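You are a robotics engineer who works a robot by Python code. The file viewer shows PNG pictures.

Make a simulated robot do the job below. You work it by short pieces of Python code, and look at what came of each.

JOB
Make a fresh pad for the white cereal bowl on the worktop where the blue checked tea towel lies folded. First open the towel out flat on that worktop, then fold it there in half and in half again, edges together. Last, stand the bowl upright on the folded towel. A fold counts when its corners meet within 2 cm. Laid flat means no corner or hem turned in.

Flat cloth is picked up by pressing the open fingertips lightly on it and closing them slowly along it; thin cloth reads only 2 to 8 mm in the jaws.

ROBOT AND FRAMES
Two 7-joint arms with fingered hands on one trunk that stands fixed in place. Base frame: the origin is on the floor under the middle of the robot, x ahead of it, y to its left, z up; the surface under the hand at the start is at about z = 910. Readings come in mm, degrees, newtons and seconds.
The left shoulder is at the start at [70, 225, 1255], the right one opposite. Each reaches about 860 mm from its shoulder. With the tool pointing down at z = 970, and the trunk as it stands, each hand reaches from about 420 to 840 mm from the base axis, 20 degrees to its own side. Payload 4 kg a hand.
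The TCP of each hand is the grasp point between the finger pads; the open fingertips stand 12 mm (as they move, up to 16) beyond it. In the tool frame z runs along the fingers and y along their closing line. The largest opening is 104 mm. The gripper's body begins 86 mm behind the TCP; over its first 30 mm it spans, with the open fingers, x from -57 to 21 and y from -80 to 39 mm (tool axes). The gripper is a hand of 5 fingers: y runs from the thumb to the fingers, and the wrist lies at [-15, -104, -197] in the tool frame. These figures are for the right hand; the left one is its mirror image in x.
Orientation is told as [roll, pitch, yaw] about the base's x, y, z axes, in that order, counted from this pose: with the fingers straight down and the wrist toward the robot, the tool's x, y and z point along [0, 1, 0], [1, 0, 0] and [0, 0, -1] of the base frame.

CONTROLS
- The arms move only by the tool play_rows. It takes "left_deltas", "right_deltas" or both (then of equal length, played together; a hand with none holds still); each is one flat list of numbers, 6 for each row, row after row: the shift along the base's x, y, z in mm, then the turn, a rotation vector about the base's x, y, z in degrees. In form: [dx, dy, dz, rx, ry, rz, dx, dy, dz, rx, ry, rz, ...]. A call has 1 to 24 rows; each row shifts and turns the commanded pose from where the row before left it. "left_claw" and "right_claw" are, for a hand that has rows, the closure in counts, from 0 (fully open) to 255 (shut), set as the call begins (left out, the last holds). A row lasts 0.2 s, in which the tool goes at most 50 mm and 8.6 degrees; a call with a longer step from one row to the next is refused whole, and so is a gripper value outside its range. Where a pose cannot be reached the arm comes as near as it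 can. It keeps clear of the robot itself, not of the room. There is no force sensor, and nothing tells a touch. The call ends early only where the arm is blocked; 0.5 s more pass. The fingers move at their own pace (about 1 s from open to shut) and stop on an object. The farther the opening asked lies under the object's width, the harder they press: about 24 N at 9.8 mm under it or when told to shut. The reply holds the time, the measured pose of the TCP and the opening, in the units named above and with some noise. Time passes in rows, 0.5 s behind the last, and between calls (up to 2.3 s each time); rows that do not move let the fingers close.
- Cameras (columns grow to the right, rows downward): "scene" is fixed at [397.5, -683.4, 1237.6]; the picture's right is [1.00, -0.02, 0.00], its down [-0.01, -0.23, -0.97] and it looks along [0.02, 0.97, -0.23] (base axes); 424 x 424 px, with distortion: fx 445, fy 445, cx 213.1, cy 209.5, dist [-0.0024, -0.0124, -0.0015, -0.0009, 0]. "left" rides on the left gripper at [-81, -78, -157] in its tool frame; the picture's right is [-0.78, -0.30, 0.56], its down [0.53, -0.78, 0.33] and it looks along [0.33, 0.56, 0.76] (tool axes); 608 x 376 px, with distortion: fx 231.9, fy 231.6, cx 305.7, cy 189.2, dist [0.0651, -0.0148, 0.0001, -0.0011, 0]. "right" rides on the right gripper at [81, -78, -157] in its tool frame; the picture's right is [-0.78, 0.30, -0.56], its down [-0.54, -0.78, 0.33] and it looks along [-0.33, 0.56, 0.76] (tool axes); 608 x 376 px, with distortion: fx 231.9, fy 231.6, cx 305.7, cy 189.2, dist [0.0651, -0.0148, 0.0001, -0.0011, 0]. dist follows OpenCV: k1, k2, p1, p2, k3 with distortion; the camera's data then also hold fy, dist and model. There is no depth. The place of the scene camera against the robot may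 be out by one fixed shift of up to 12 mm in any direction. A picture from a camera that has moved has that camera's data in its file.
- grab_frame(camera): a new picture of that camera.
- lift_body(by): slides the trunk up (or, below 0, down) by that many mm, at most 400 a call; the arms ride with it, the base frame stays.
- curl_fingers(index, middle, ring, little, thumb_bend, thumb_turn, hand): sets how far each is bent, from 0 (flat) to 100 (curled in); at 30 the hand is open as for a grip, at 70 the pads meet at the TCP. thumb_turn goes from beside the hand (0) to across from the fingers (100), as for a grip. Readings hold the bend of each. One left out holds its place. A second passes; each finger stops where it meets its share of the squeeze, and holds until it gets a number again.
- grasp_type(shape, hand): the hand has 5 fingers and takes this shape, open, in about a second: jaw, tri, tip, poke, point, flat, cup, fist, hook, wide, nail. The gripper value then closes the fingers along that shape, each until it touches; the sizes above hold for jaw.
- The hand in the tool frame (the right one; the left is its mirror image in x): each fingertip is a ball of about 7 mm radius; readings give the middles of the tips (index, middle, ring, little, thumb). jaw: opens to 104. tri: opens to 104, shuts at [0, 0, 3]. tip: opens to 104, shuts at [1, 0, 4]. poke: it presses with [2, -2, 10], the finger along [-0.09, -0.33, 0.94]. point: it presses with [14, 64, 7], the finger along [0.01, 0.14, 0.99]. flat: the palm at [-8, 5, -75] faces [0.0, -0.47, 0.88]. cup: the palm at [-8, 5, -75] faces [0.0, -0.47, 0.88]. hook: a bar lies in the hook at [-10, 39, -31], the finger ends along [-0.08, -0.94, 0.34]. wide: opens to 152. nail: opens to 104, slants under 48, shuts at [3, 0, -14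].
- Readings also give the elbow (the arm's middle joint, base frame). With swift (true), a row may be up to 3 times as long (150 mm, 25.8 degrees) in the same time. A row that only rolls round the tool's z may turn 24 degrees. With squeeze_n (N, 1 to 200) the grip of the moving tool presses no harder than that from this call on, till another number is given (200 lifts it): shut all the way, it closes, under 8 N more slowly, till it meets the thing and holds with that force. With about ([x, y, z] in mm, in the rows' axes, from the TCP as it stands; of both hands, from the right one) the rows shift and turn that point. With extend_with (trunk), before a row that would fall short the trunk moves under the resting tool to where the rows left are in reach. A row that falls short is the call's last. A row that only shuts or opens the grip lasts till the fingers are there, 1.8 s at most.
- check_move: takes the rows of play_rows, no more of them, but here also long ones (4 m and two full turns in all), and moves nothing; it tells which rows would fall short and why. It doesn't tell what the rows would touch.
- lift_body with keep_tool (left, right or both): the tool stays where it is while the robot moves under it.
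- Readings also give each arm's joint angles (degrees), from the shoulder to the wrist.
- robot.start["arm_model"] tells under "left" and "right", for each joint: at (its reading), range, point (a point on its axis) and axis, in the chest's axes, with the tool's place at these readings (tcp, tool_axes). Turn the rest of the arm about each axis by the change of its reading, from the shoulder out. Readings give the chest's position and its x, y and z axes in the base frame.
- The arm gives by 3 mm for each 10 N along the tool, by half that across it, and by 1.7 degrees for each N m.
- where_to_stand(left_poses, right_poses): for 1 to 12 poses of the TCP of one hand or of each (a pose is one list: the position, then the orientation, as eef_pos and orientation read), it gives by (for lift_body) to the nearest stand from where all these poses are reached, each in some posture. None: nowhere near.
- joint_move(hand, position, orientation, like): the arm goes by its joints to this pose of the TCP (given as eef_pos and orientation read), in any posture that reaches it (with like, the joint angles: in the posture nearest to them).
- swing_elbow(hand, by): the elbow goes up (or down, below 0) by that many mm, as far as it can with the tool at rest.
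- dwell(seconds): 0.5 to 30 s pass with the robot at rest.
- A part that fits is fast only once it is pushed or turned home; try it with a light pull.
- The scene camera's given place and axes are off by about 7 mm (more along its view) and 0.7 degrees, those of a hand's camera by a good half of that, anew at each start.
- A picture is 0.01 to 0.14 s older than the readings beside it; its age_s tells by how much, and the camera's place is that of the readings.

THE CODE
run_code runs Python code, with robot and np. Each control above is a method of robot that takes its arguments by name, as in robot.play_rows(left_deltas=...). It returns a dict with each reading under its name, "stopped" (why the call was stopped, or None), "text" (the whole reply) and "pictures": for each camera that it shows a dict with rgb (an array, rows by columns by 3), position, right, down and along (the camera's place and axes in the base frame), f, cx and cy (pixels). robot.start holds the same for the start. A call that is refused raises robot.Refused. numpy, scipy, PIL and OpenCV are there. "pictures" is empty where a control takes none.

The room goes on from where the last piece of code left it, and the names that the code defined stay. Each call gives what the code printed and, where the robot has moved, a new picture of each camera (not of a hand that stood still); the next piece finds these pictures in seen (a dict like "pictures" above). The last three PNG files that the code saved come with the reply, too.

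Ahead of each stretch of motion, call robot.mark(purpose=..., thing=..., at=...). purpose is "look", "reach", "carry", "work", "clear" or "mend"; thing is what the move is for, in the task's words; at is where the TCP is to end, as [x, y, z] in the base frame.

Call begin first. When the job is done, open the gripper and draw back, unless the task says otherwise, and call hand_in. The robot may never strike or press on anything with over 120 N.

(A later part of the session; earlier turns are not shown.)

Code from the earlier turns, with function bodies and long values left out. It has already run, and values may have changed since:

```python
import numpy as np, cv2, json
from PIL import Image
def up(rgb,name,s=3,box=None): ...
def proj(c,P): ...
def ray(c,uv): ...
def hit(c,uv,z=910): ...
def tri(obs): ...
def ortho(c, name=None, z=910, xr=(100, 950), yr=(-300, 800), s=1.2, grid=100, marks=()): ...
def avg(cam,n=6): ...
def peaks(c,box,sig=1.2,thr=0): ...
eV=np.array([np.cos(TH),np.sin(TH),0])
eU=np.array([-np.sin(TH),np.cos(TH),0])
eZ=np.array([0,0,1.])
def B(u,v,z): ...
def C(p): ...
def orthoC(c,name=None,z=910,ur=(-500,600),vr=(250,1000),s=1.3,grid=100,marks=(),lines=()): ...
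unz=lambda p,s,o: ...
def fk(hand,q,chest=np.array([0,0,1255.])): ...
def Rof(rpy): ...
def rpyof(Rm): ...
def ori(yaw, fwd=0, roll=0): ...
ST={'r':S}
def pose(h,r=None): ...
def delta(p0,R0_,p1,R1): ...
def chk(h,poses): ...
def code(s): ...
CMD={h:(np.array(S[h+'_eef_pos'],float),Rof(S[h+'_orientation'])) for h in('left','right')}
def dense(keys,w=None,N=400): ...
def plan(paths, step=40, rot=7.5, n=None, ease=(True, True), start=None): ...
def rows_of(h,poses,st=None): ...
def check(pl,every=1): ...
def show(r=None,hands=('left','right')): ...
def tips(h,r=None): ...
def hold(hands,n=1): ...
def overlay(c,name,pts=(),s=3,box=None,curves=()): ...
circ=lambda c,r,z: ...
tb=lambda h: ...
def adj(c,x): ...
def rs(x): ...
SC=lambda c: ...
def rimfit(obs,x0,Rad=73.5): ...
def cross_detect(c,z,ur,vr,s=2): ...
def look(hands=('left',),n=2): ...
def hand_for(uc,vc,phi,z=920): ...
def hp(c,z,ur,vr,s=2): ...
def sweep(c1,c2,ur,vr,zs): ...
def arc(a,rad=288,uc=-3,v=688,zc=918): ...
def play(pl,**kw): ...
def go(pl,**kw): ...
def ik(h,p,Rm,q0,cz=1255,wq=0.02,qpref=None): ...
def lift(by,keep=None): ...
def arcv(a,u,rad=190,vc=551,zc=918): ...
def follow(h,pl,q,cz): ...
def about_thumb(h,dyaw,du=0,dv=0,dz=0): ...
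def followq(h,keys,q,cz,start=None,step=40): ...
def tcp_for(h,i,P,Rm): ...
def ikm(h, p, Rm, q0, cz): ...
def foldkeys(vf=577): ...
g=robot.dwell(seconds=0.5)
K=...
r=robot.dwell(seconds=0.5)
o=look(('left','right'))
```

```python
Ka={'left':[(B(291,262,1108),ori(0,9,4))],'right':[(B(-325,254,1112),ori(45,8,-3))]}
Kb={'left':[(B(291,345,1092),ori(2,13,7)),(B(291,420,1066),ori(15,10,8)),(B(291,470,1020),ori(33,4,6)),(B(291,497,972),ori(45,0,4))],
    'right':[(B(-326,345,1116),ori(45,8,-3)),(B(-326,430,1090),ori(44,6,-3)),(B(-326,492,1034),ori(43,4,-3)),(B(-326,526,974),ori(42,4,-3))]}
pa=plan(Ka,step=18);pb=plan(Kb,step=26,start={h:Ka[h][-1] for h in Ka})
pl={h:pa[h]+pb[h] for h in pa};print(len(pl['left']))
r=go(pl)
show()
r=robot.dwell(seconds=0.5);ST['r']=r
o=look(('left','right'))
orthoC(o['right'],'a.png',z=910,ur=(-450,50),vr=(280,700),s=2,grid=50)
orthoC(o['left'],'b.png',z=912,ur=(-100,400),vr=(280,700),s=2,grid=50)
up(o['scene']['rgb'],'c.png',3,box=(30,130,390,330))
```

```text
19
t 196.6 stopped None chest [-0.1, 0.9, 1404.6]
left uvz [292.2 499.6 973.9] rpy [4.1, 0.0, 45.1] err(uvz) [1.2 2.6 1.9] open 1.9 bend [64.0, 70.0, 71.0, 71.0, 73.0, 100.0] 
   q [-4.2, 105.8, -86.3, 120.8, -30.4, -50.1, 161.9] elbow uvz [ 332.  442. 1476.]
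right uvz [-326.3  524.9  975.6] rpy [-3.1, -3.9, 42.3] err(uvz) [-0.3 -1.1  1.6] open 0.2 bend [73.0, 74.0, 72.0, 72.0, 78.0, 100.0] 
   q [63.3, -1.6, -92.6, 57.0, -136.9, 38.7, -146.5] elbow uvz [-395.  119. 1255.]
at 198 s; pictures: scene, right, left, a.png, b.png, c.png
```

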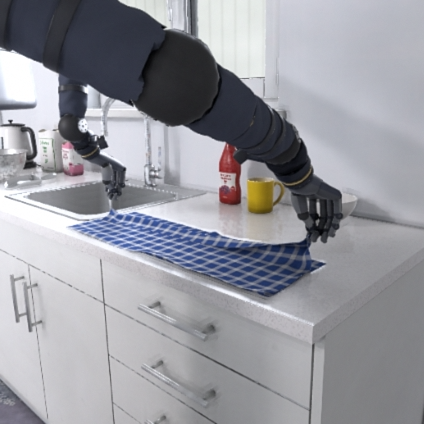

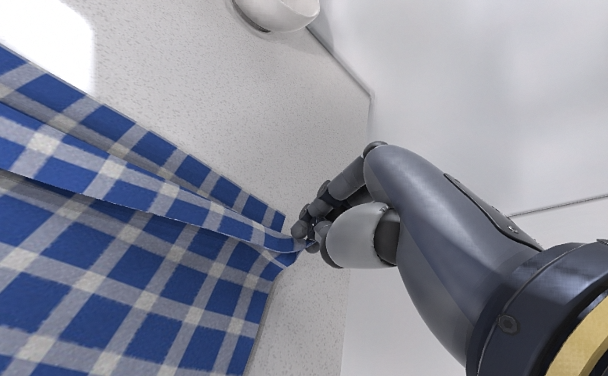

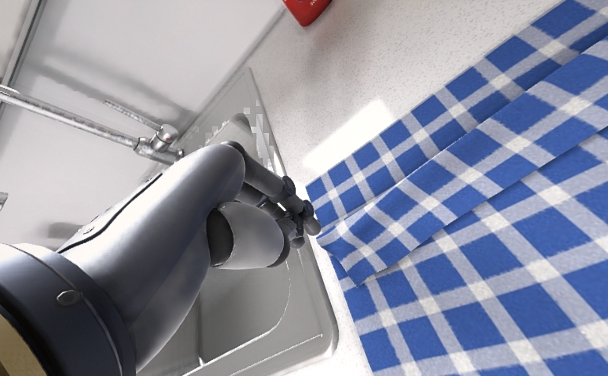

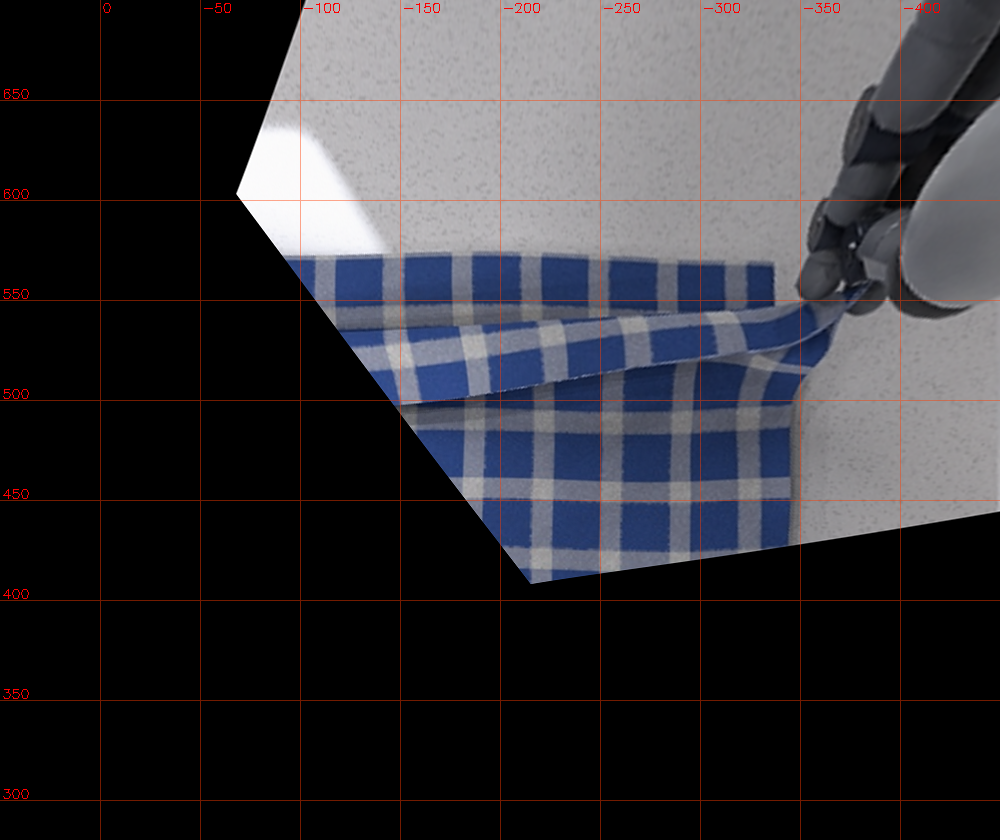

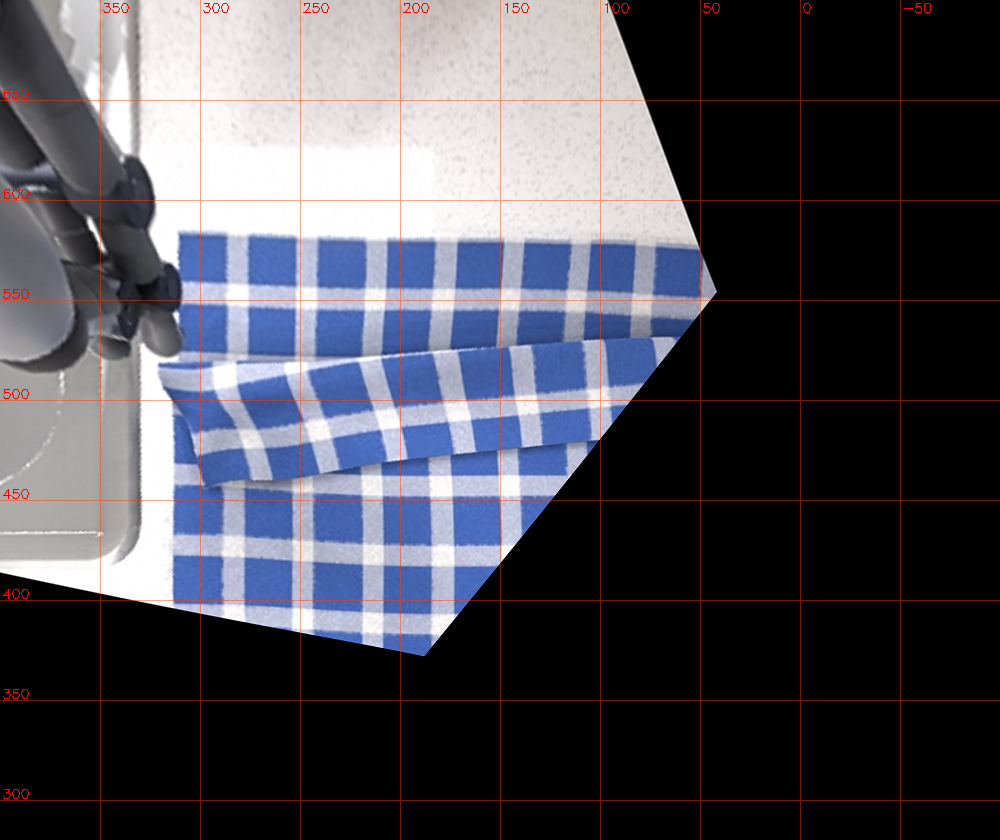

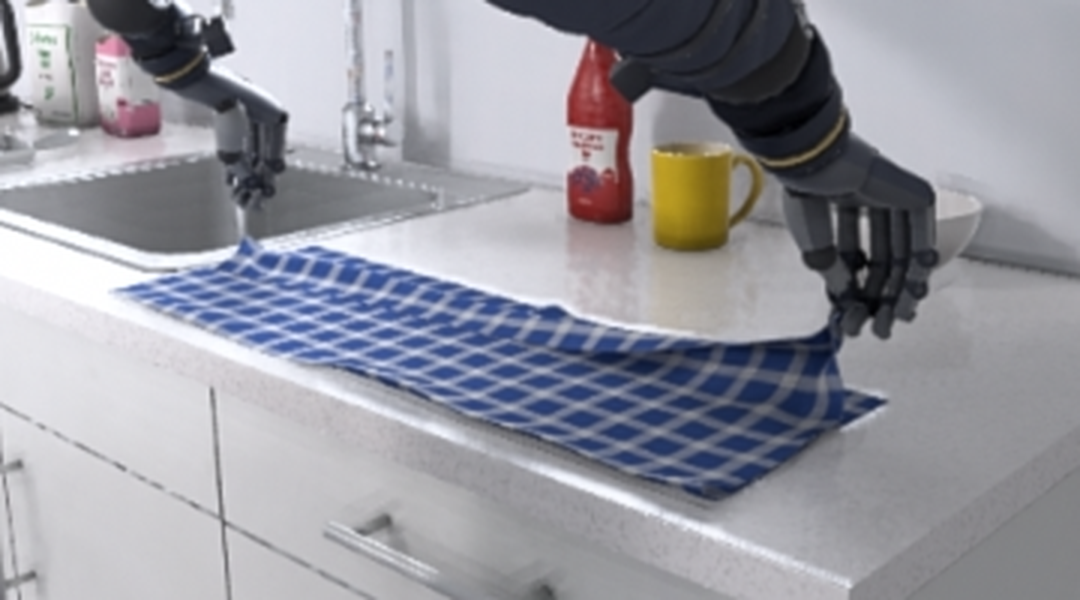

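```python
tgt=B(-321,550,936)
robot.mark(purpose='work',thing='tea towel (first fold, right corner)',at=[float(x) for x in tgt])
r=go(plan({'right':[(B(-324,543,956),ori(42,4,-3)),(tgt,ori(42,3,-3))]},step=14))
o0=look(('left','right'))
orthoC(o0['right'],'a.png',z=912,ur=(-450,-50),vr=(380,650),s=2.5,grid=50)
robot.mark(purpose='clear',thing='tea towel',at=[float(x) for x in tgt+eZ*20])
r=play(hold(['left','right'],1),left_claw=60,right_claw=100)
r=play(plan({'right':[(B(-322,535,975),ori(42,2,-2))]},step=20))
show()
o=look(('left','right'))
im1=orthoC(o['left'],None,z=912,ur=(0,380),vr=(350,650),s=1.6,grid=50);im2=orthoC(o['right'],None,z=912,ur=(-420,-40),vr=(350,650),s=1.6,grid=50)
Image.fromarray(np.hstack([im1,im2])).save('b.png')
up(o['scene']['rgb'],'c.png',3,box=(30,130,390,330))
```

```text
t 202.5 stopped None chest [-0.1, 1.2, 1404.6]
left uvz [292.5 499.7 974.1] rpy [4.1, 0.0, 45.1] err(uvz) [1.5 2.7 2.1] open 79.2 bend [40.0, 39.0, 40.0, 41.0, 39.0, 99.0] 
   q [-4.3, 105.8, -86.4, 120.9, -30.4, -50.1, 161.9] elbow uvz [ 333.  441. 1477.]
right uvz [-322.9  533.7  975.7] rpy [-2.3, -1.9, 42.3] err(uvz) [-0.9 -1.3  0.7] open 62.8 bend [46.0, 46.0, 46.0, 46.0, 46.0, 100.0] 
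   q [64.3, -4.5, -93.1, 52.2, -131.3, 38.7, -150.3] elbow uvz [-386.  130. 1261.]
at 203 s; pictures: scene, right, left, a.png, b.png, c.png
```

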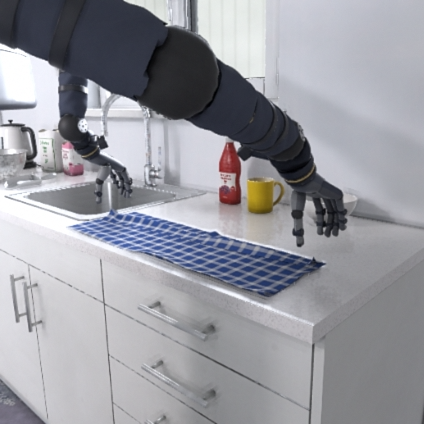

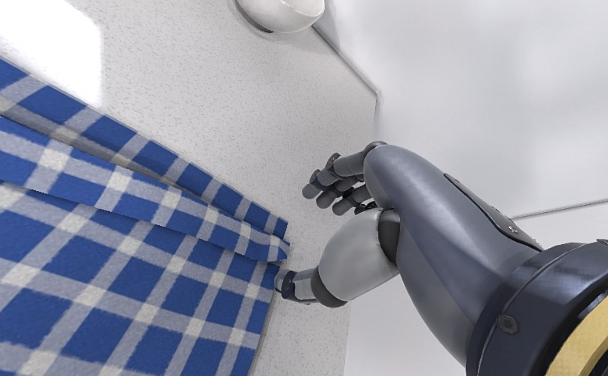

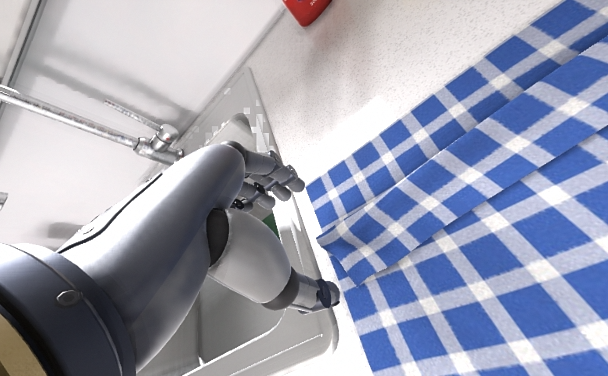

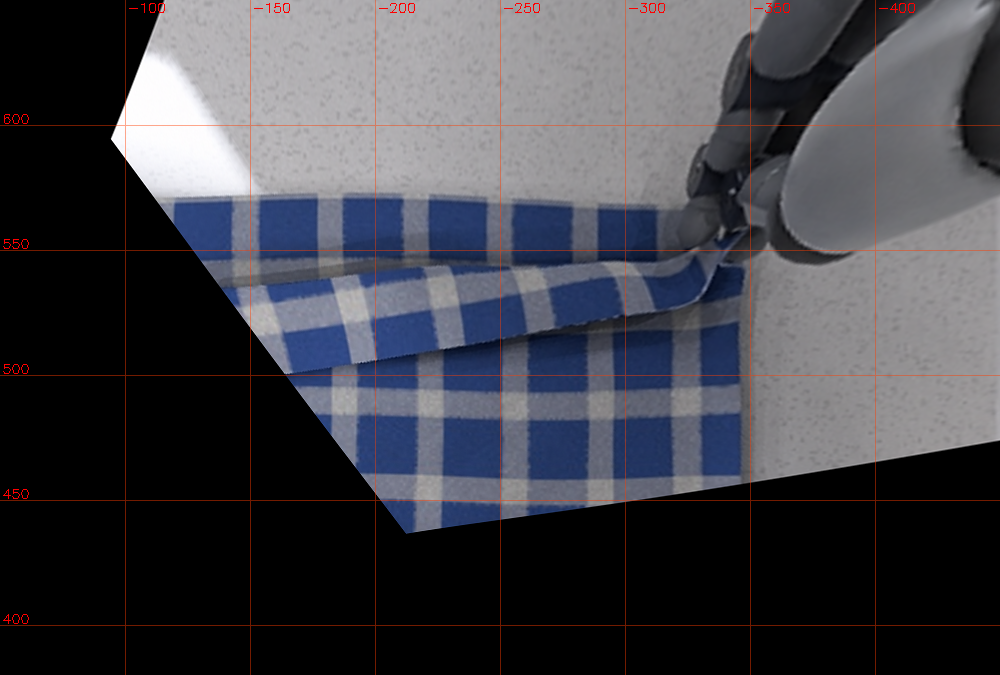

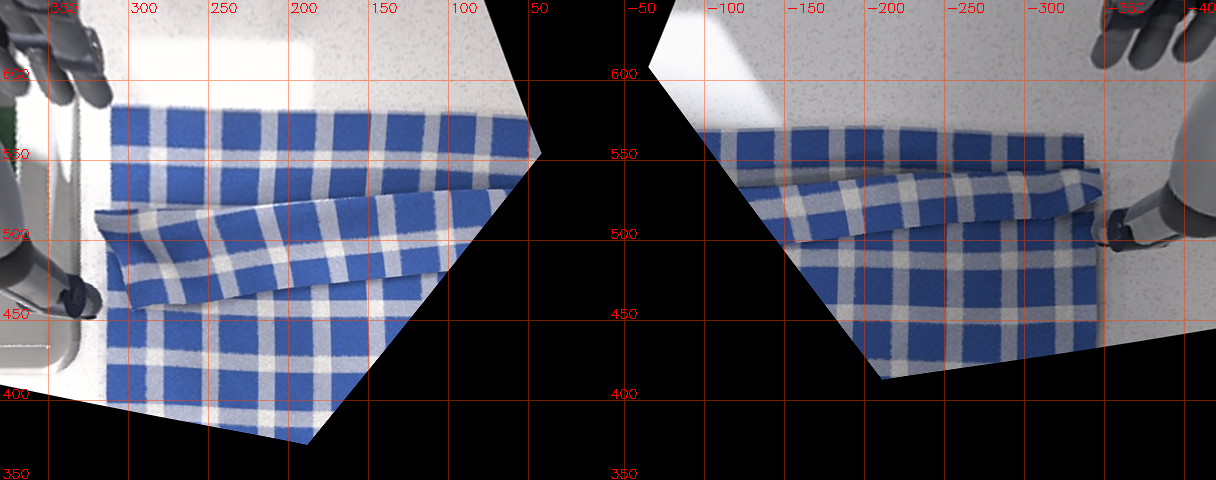

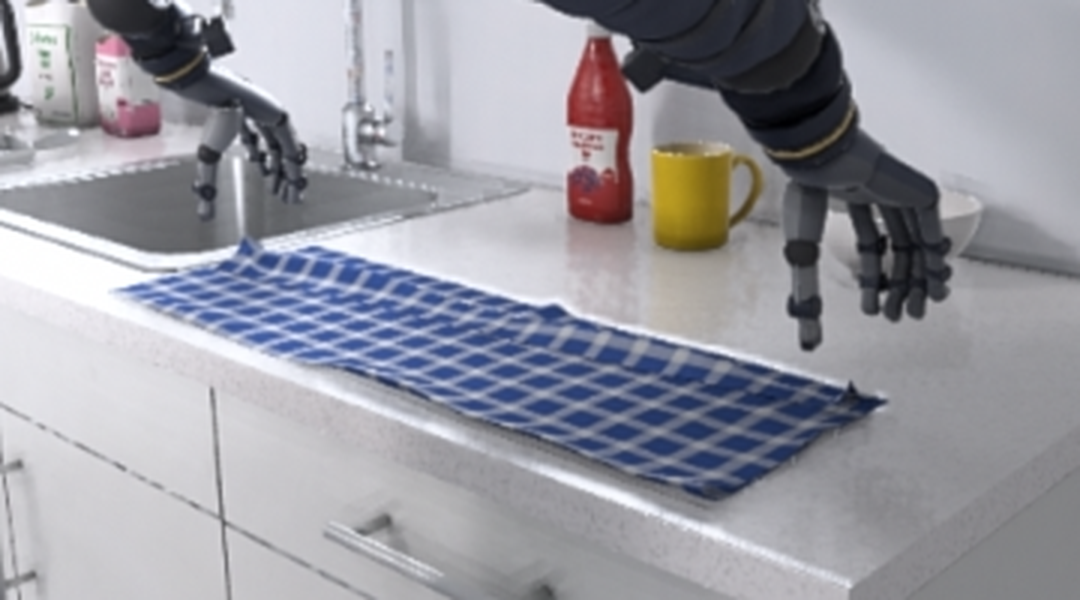

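```python
oA=o
for h in ('left','right'): print(h,ST['r'][h+'_bend'],ST['r'][h+'_fingertips'])
RL=ori(45,3,4);RR=ori(44,0,0)
pL=B(215,497,945);pR=B(-309,503,932)
robot.mark(purpose='mend',thing='tea towel (turned-back hem, edges together)',at=[float(x) for x in pR])
r=go(plan({'left':[(B(240,497,968),RL),(pL,RL)],'right':[(B(-313,512,962),RR),(pR,RR)]},step=22),left_claw=30,right_claw=30)
show();print(np.round(tips('left'),1));print(np.round(tips('right'),1));print(r['right_fingertips'])
o=look(('left','right'))
up(oA['left']['rgb'],'a.png',3,box=(290,80,608,320));up(o['left']['rgb'],'b.png',3,box=(250,60,608,340));up(o['right']['rgb'],'c.png',3,box=(60,60,400,340))
```

```text
left [40.0, 39.0, 40.0, 41.0, 39.0, 99.0] [[-5.7, 45.8, 4.4], [12.1, 47.1, 3.8], [28.0, 47.1, 1.4], [42.1, 47.4, -13.1], [-0.3, -47.8, 2.7]]
right [46.0, 46.0, 46.0, 46.0, 46.0, 100.0] [[6.3, 39.0, 3.7], [-10.6, 38.7, 3.8], [-27.8, 38.9, 0.8], [-43.1, 40.6, -11.8], [0.1, -38.2, 3.4]]
t 204.2 stopped None chest [-0.2, 1.0, 1404.6]
left uvz [214.8 499.2 946. ] rpy [4.0, -3.2, 44.7] err(uvz) [-0.2  2.2  1. ] open 92.8 bend [35.0, 35.0, 35.0, 38.0, 33.0, 98.0] 
   q [-1.6, 95.3, -79.2, 123.8, -18.8, -61.3, 146.0] elbow uvz [ 341.  447. 1415.]
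right uvz [-309.8  501.8  931.7] rpy [-0.1, 0.0, 43.9] err(uvz) [-0.8 -1.2 -0.3] open 93.8 bend [35.0, 35.0, 35.0, 34.0, 33.0, 98.0] 
   q [60.4, -2.1, -95.0, 54.1, -131.0, 36.1, -151.0] elbow uvz [-386.  116. 1240.]
[[208.7 552.6 943.7]
 [225.6 552.3 945.3]
 [242.5 552.3 949.8]
 [255.1 548.2 966.9]
 [215.4 445.3 940.3]]
[[-304.7  555.1  926.9]
 [-322.4  553.5  928.3]
 [-338.4  554.6  931.2]
 [-354.5  553.5  948.8]
 [-308.2  448.2  928.2]]
[[6.1, 53.2, 4.8], [-11.6, 51.9, 3.4], [-27.6, 53.3, 0.5], [-43.7, 52.5, -17.0], [0.6, -53.7, 3.5]]
at 204 s; pictures: scene, right, left, a.png, b.png, c.png
```

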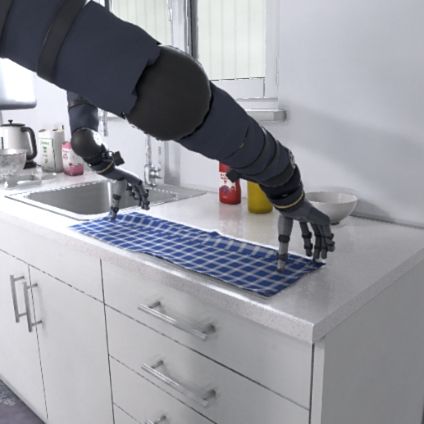

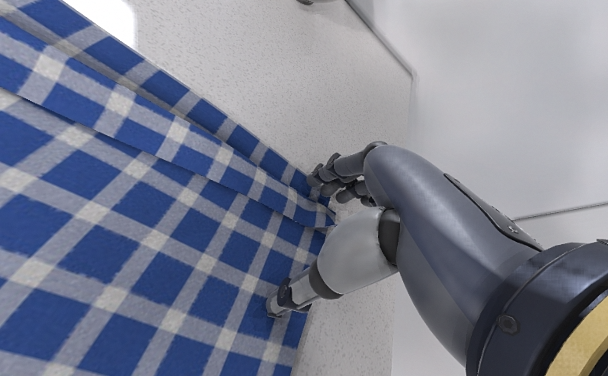

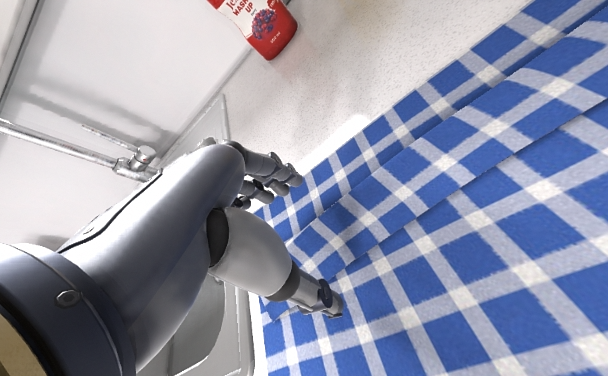

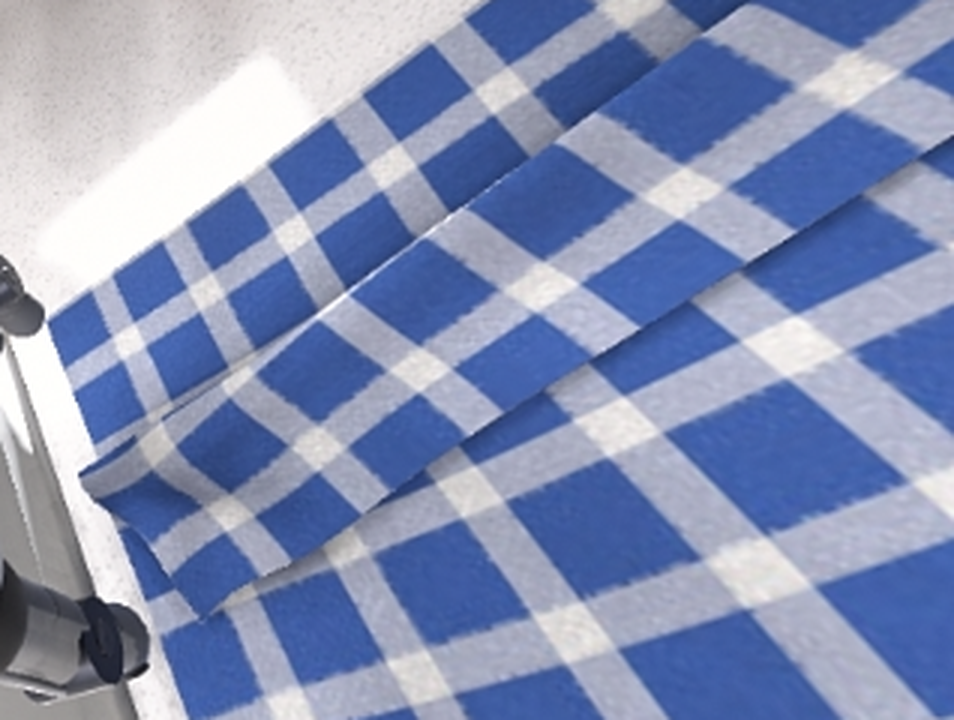

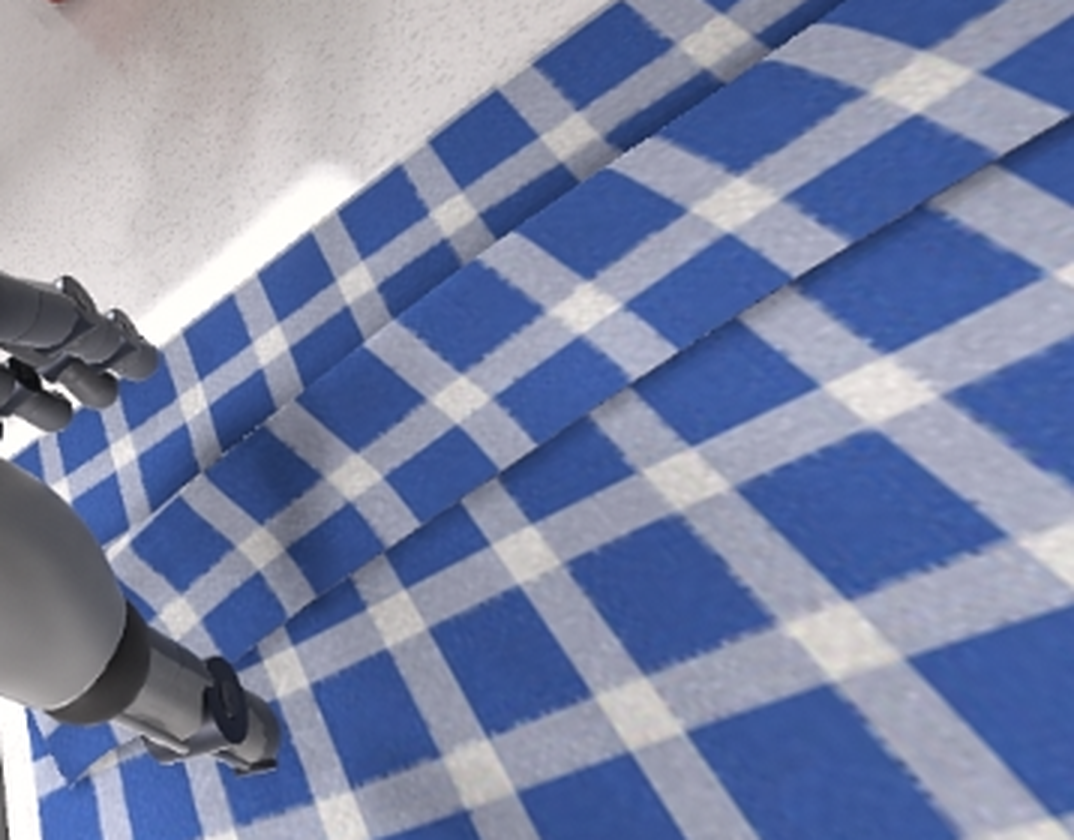

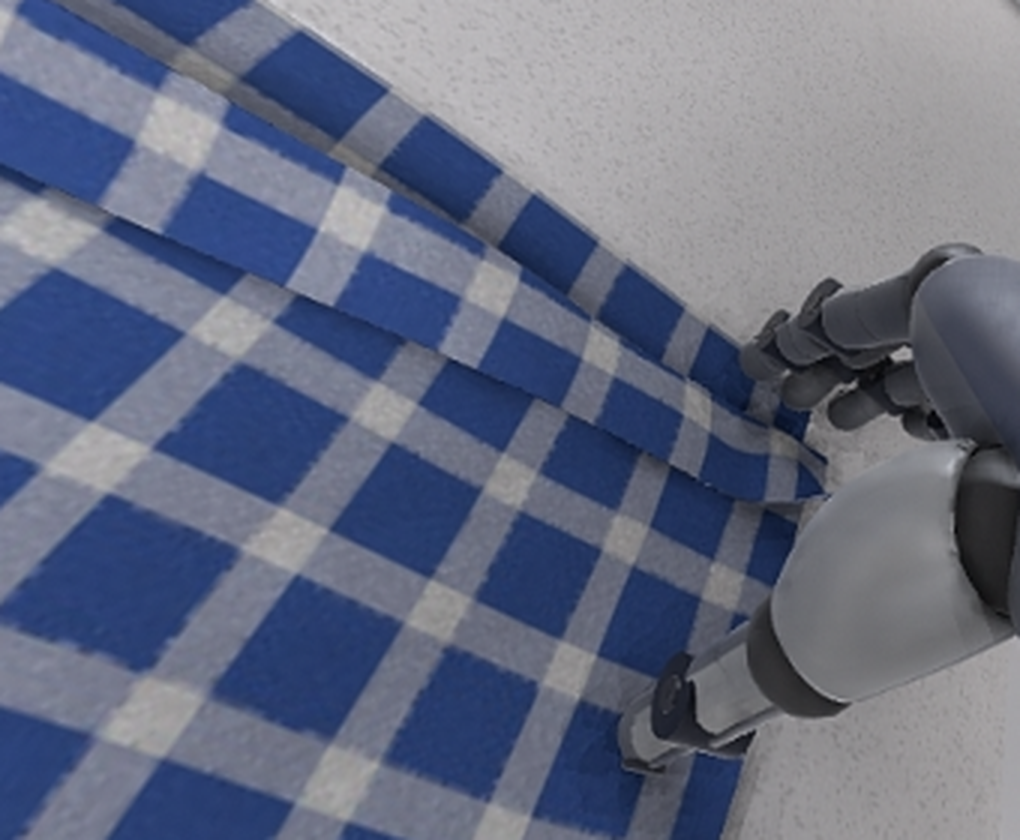

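```python
A_=lambda p:unz(p,3,(290,80));B_=lambda p:unz(p,3,(250,60))
for nm,a,b in [('tip',(203,618),(70,783)),('e3',(483,425),(300,607)),('e4',(615,343),(400,538)),('e5',(765,250),(518,458)),('x3',(420,370),(260,548)),('x5',(685,190),(460,398)),('top layer',(622,422),(395,620)),('top layer',(790,345),(527,553)),('bottom',(390,168),(270,345))]:
    p,e=tri([(oA['left'],A_(a)),(o['left'],B_(b))]);print(nm,np.round(C(p),1),np.round(e,1))
z=919.0
for it in range(3):
    r=play(plan({'right':[(B(-309,504,z),RR)]},step=8))
    er=C(pose('right')[0]-CMD['right'][0])[2];print(z,round(er,1),np.round(tips('right')[:,2],1),r['right_orientation'])
    if er>3: break
    z-=1.7
b0=avg('right',2)
r=play({'right':[(B(-309,504,z-1),RR)]*4},right_claw=0)
show(hands=('right',));print(np.round(tips('right'),1))
b1=avg('right',2)
Image.fromarray(np.hstack([orthoC(c,None,z=911,ur=(-400,-150),vr=(400,620),s=2.4,grid=50) for c in (b0,b1)])).save('a.png')
```

```text
tip [292.  455.4 921.4] [0.2 0.2]
e3 [201.6 468.4 919.6] [0.2 0.2]
e4 [169.1 471.7 920.1] [0.1 0.1]
e5 [136.2 476.3 916.2] [0.3 0.3]
x3 [205.6 487.4 921.4] [0.2 0.2]
x5 [138.7 494.3 922.3] [0.1 0.1]
top layer [179.  455.3 921.3] [0.3 0.3]
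top layer [146.2 456.8 915.6] [0. 0.]
bottom [178.8 548.3 915.4] [0.5 0.5]
919.0 3.4 [917.8 919.2 922.1 939.7 918.5] [-0.1, -0.2, 43.9]
t 206.8 stopped None chest [-0.2, 0.4, 1404.3]
right uvz [-308.4  504.9  919.9] rpy [-0.2, -0.5, 44.0] err(uvz) [0.6 0.9 1.9] open 99.2 bend [31.0, 28.0, 30.0, 31.0, 6.0, 97.0] 
   q [59.3, -3.4, -95.4, 51.2, -131.1, 34.0, -151.8] elbow uvz [-377.  116. 1235.]
[[-303.3  562.1  917.8]
 [-321.1  566.1  917.6]
 [-337.3  564.8  920.5]
 [-352.3  560.8  939.5]
 [-307.1  444.8  917.8]]
at 207 s; pictures: scene, right, a.png
```

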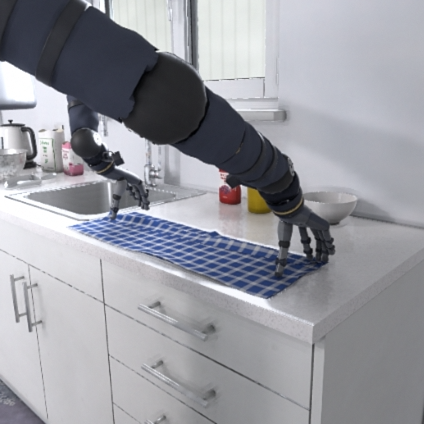

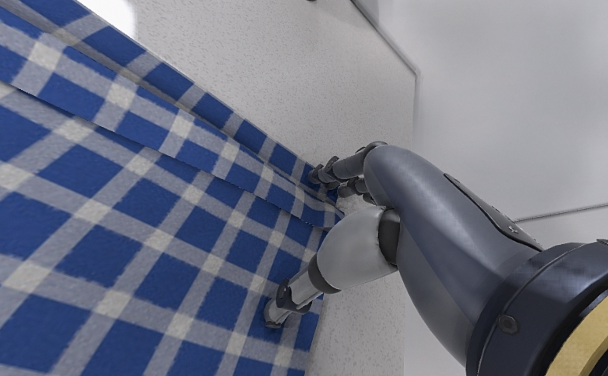

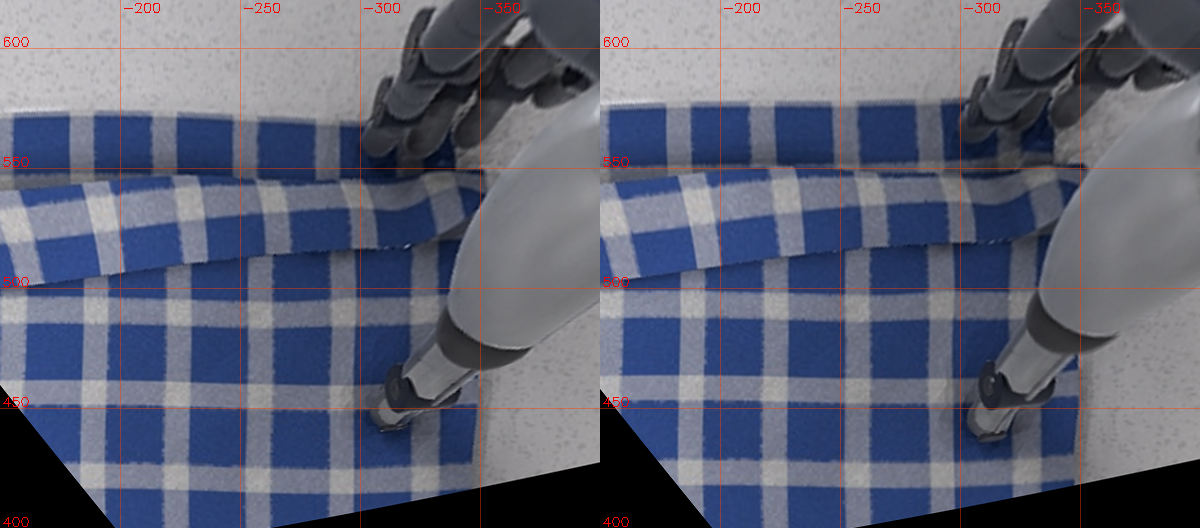

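```python
RL=ori(42,-8,2);RR=ori(44,-2.5,-1)
TIP=np.array([6,58,3.3])
def ftcp(h,P,Rm): return B(*P)-Rm@(TIP*np.array([-1 if h=='left' else 1,1,1]))
robot.mark(purpose='mend',thing='tea towel (brush the turned-back hem forward)',at=[float(x) for x in ftcp('left',(270,590,921),RL)])
K={'left':[(B(228,478,955),ori(44,0,4)),(ftcp('left',(262,455,950),RL),RL),(ftcp('left',(270,438,921.5),RL),RL)],
   'right':[(B(-309,502,945),ori(44,0,0)),(ftcp('right',(-303,510,945),RR),RR),(ftcp('right',(-302,490,919.5),RR),RR)]}
r=go(plan(K,step=20),left_claw=0,right_claw=0)
show();print(np.round(tips('left'),1));print(np.round(tips('right'),1))
```

```text
t 209.4 stopped None chest [0.5, 0.9, 1408.4]
left uvz [278.7 382.1 932.4] rpy [1.7, 7.9, 42.2] err(uvz) [ 0.2  0.7 -0.6] open 95.7 bend [31.0, 30.0, 30.0, 31.0, 34.0, 97.0] 
   q [-9.7, 95.0, -92.9, 124.1, -37.8, -59.2, 162.2] elbow uvz [ 344.  443. 1415.]
right uvz [-307.1  430.1  926.5] rpy [-1.0, 2.5, 43.9] err(uvz) [-0.2 -2.   1.1] open 100.9 bend [31.0, 30.0, 30.0, 31.0, 30.0, 97.0] 
   q [58.1, 9.3, -95.7, 74.1, -141.6, 43.4, -140.4] elbow uvz [-429.   64. 1235.]
[[269.5 438.6 921.2]
 [287.2 440.2 920.4]
 [303.9 443.3 924.4]
 [317.9 443.3 944.8]
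 [282.6 323.  939.7]]
[[-302.2  488.   922.3]
 [-318.6  488.7  919.9]
 [-336.   490.   924.4]
 [-350.8  487.   943.7]
 [-306.3  371.2  926.2]]
at 210 s; pictures: scene, right, left
```

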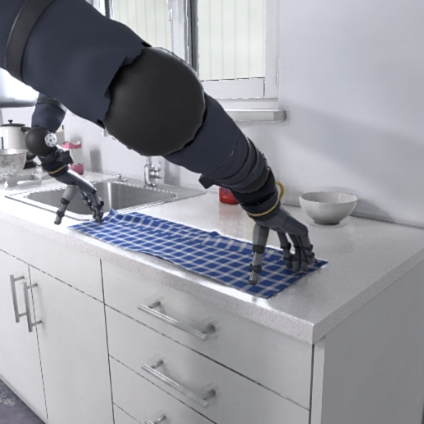

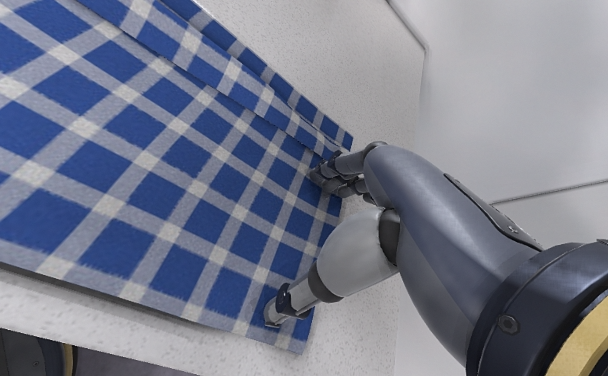

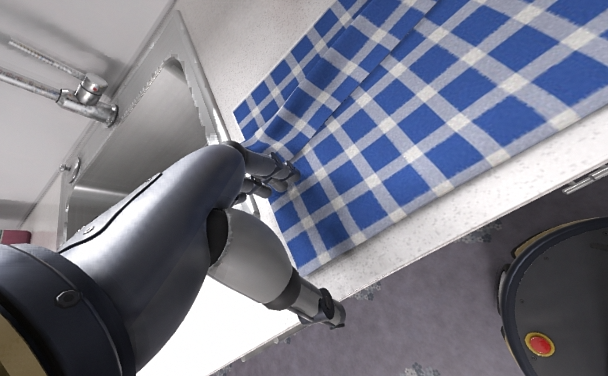

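```python
def sh(h,du=0,dv=0,dz=0,Rm=None): return (CMD[h][0]+du*eU+dv*eV+dz*eZ,CMD[h][1] if Rm is None else Rm)
r=go(plan({'left':[sh('left',2,52,-.3)],'right':[sh('right',-1,50,-.4)]},step=16))
print(np.round(tips('left'),1)[:3]);print(np.round(tips('right'),1)[:3])
o=look(('left','right'))
up(o['left']['rgb'],'a.png',4,box=(220,40,480,260));up(o['right']['rgb'],'b.png',4,box=(130,40,390,260))
up(o['scene']['rgb'],'c.png',3.6,box=(50,170,350,310))
```

```text
[[272.9 491.3 920.5]
 [289.7 493.7 919.6]
 [307.3 495.9 923.8]]
[[-304.1  537.   922.9]
 [-320.5  537.7  920.5]
 [-338.   539.   924.9]]
at 214 s; pictures: scene, right, left, a.png, b.png, c.png
```

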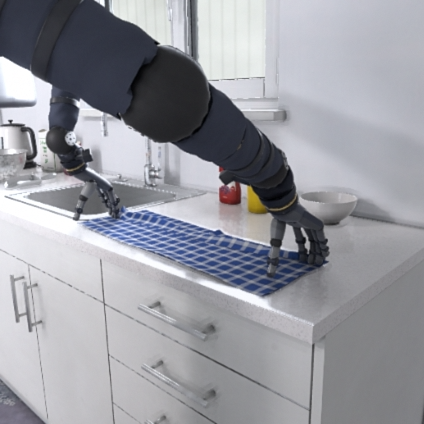

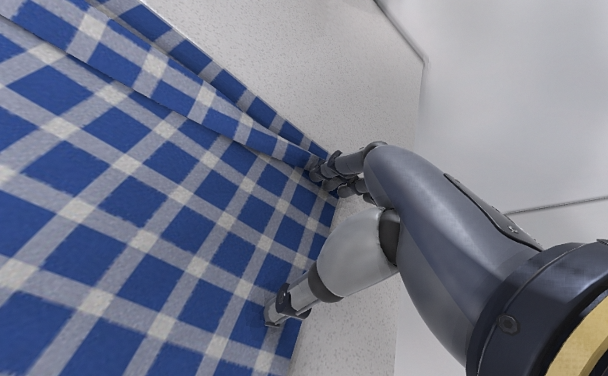

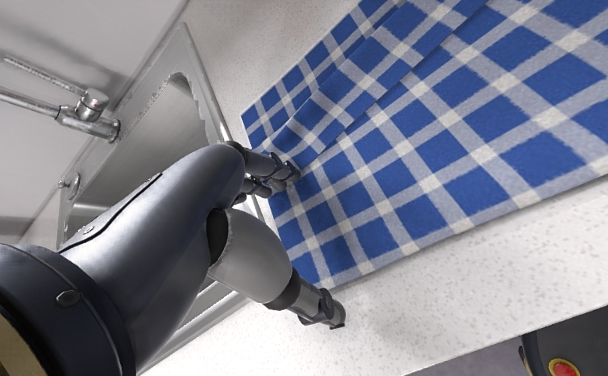

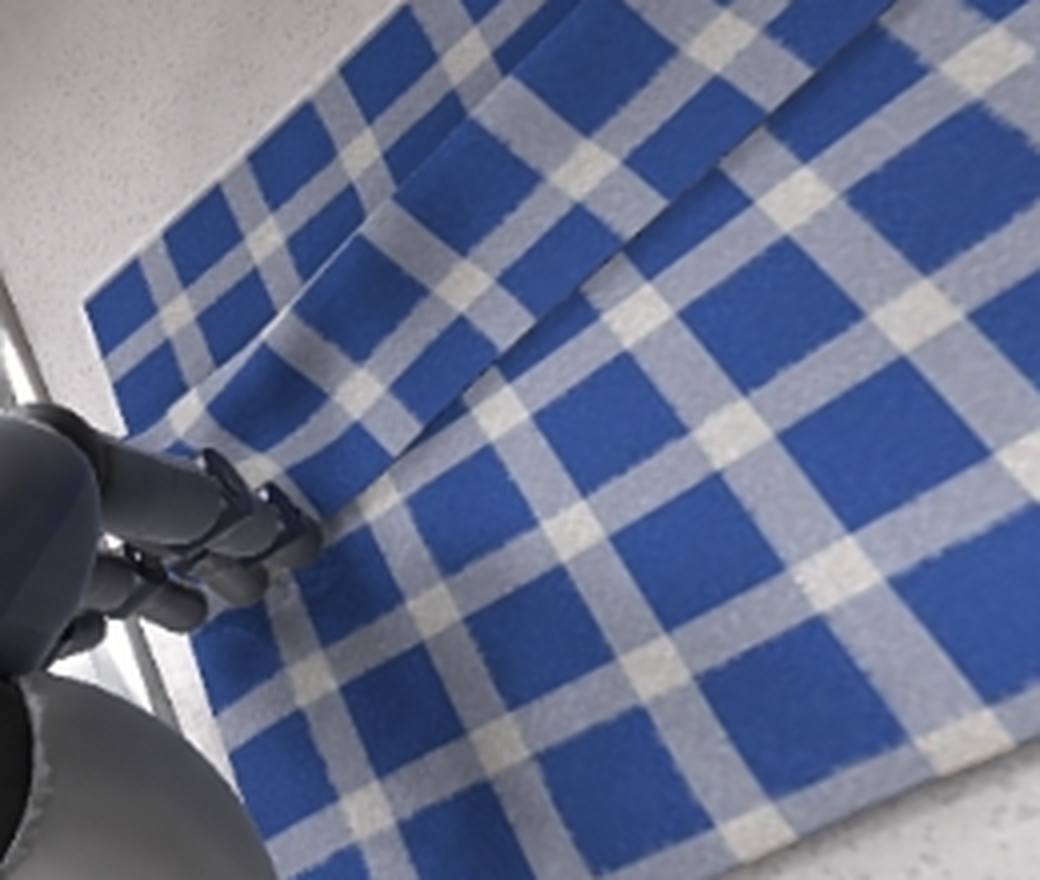

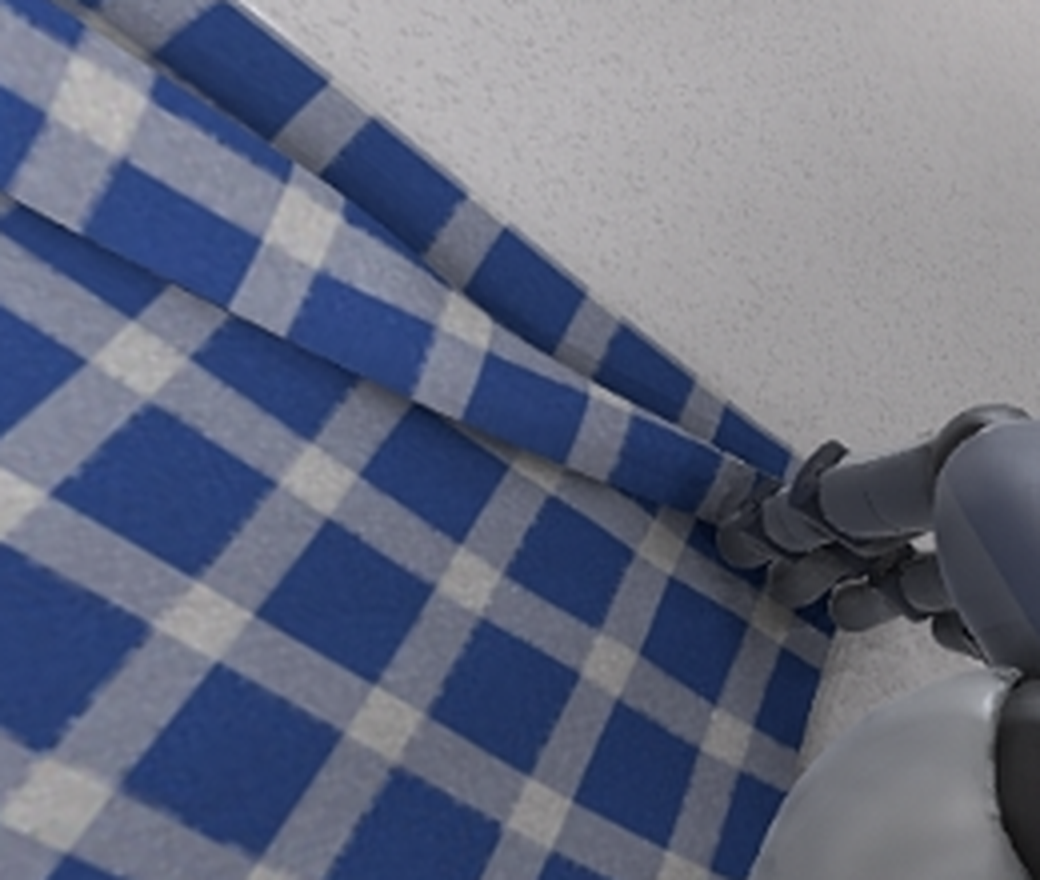

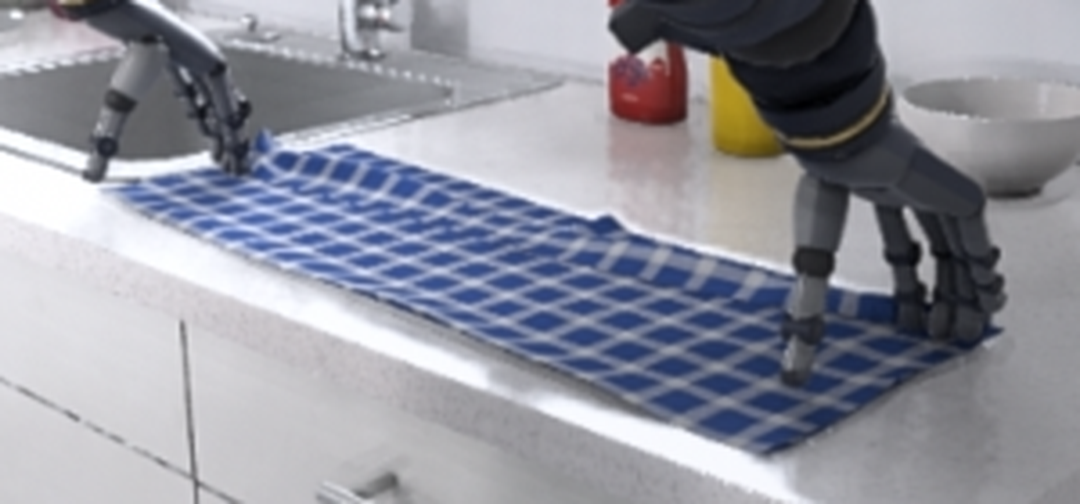

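```python
im1=orthoC(o['left'],None,z=913,ur=(50,380),vr=(330,660),s=2,grid=50,marks=[t[:2] for t in tips('left')]);im2=orthoC(o['right'],None,z=911,ur=(-420,-90),vr=(330,660),s=2,grid=50,marks=[t[:2] for t in tips('right')])
Image.fromarray(np.hstack([im1,im2])).save('a.png')
up(o['left']['rgb'],'b.png',10,box=(235,130,335,215))
```

```text
at 214 s; pictures: a.png, b.png
```

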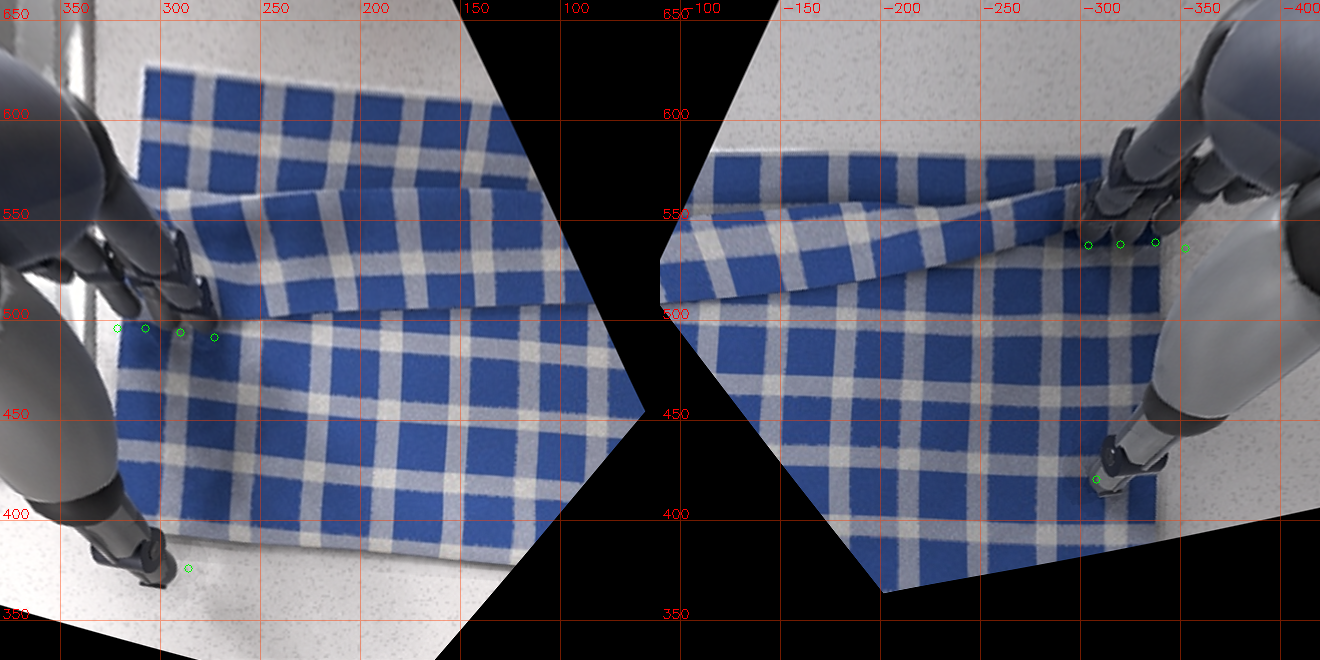

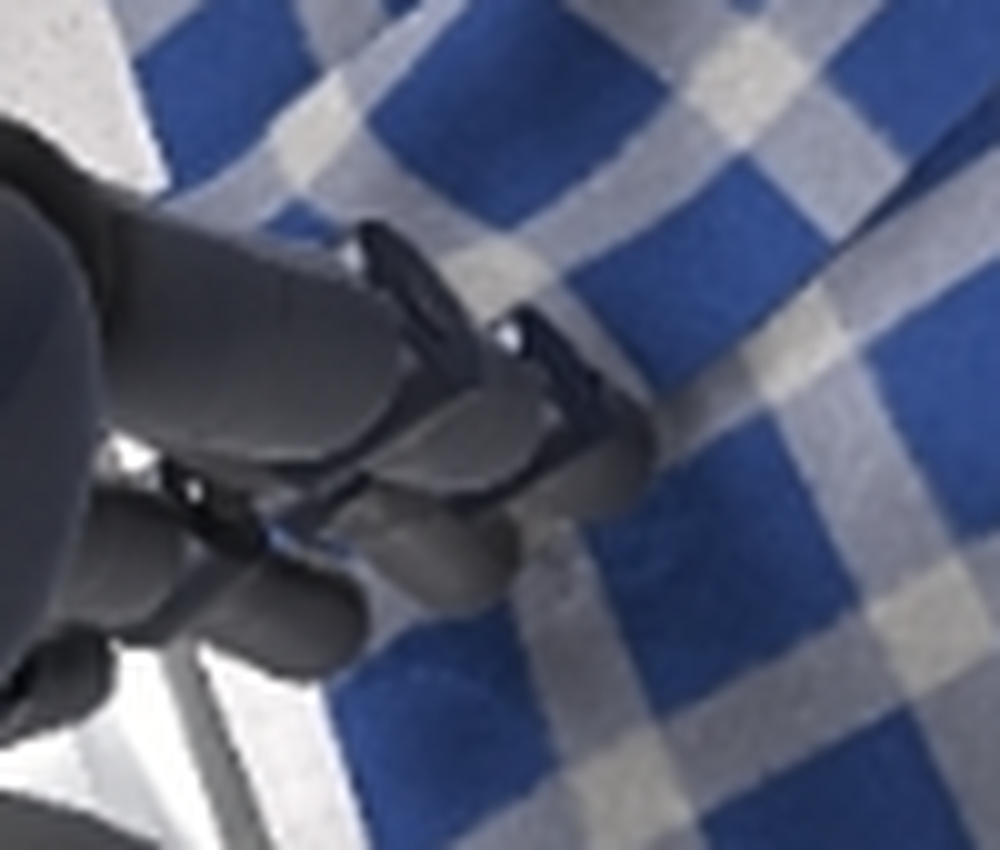

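```python
KL=[(ftcp('left',(272,498,931),ori(42,-7,2)),ori(42,-7,2)),(ftcp('left',(272,510,943),ori(42,-5,2)),ori(42,-5,2)),(ftcp('left',(272,526,950),ori(42,-3,2)),ori(42,-3,2))]
KR=[sh('right',-1,20,0),sh('right',-2,40,-.5),sh('right',-3,58,-.7)]
r=go(plan({'left':KL,'right':KR},step=14))
print(np.round(tips('left'),1)[:3]);print(np.round(tips('right'),1)[:3])
o=look(('left','right'))
up(o['left']['rgb'],'a.png',4,box=(220,40,480,260));up(o['right']['rgb'],'b.png',4,box=(130,40,390,260))
up(o['scene']['rgb'],'c.png',3.6,box=(50,170,350,310))
```

```text
[[272.  525.8 950.8]
 [290.2 528.2 950.1]
 [306.4 530.  954.5]]
[[-304.6  596.9  921.8]
 [-321.   597.6  919.4]
 [-338.5  598.9  923.8]]
at 219 s; pictures: scene, right, left, a.png, b.png, c.png
```

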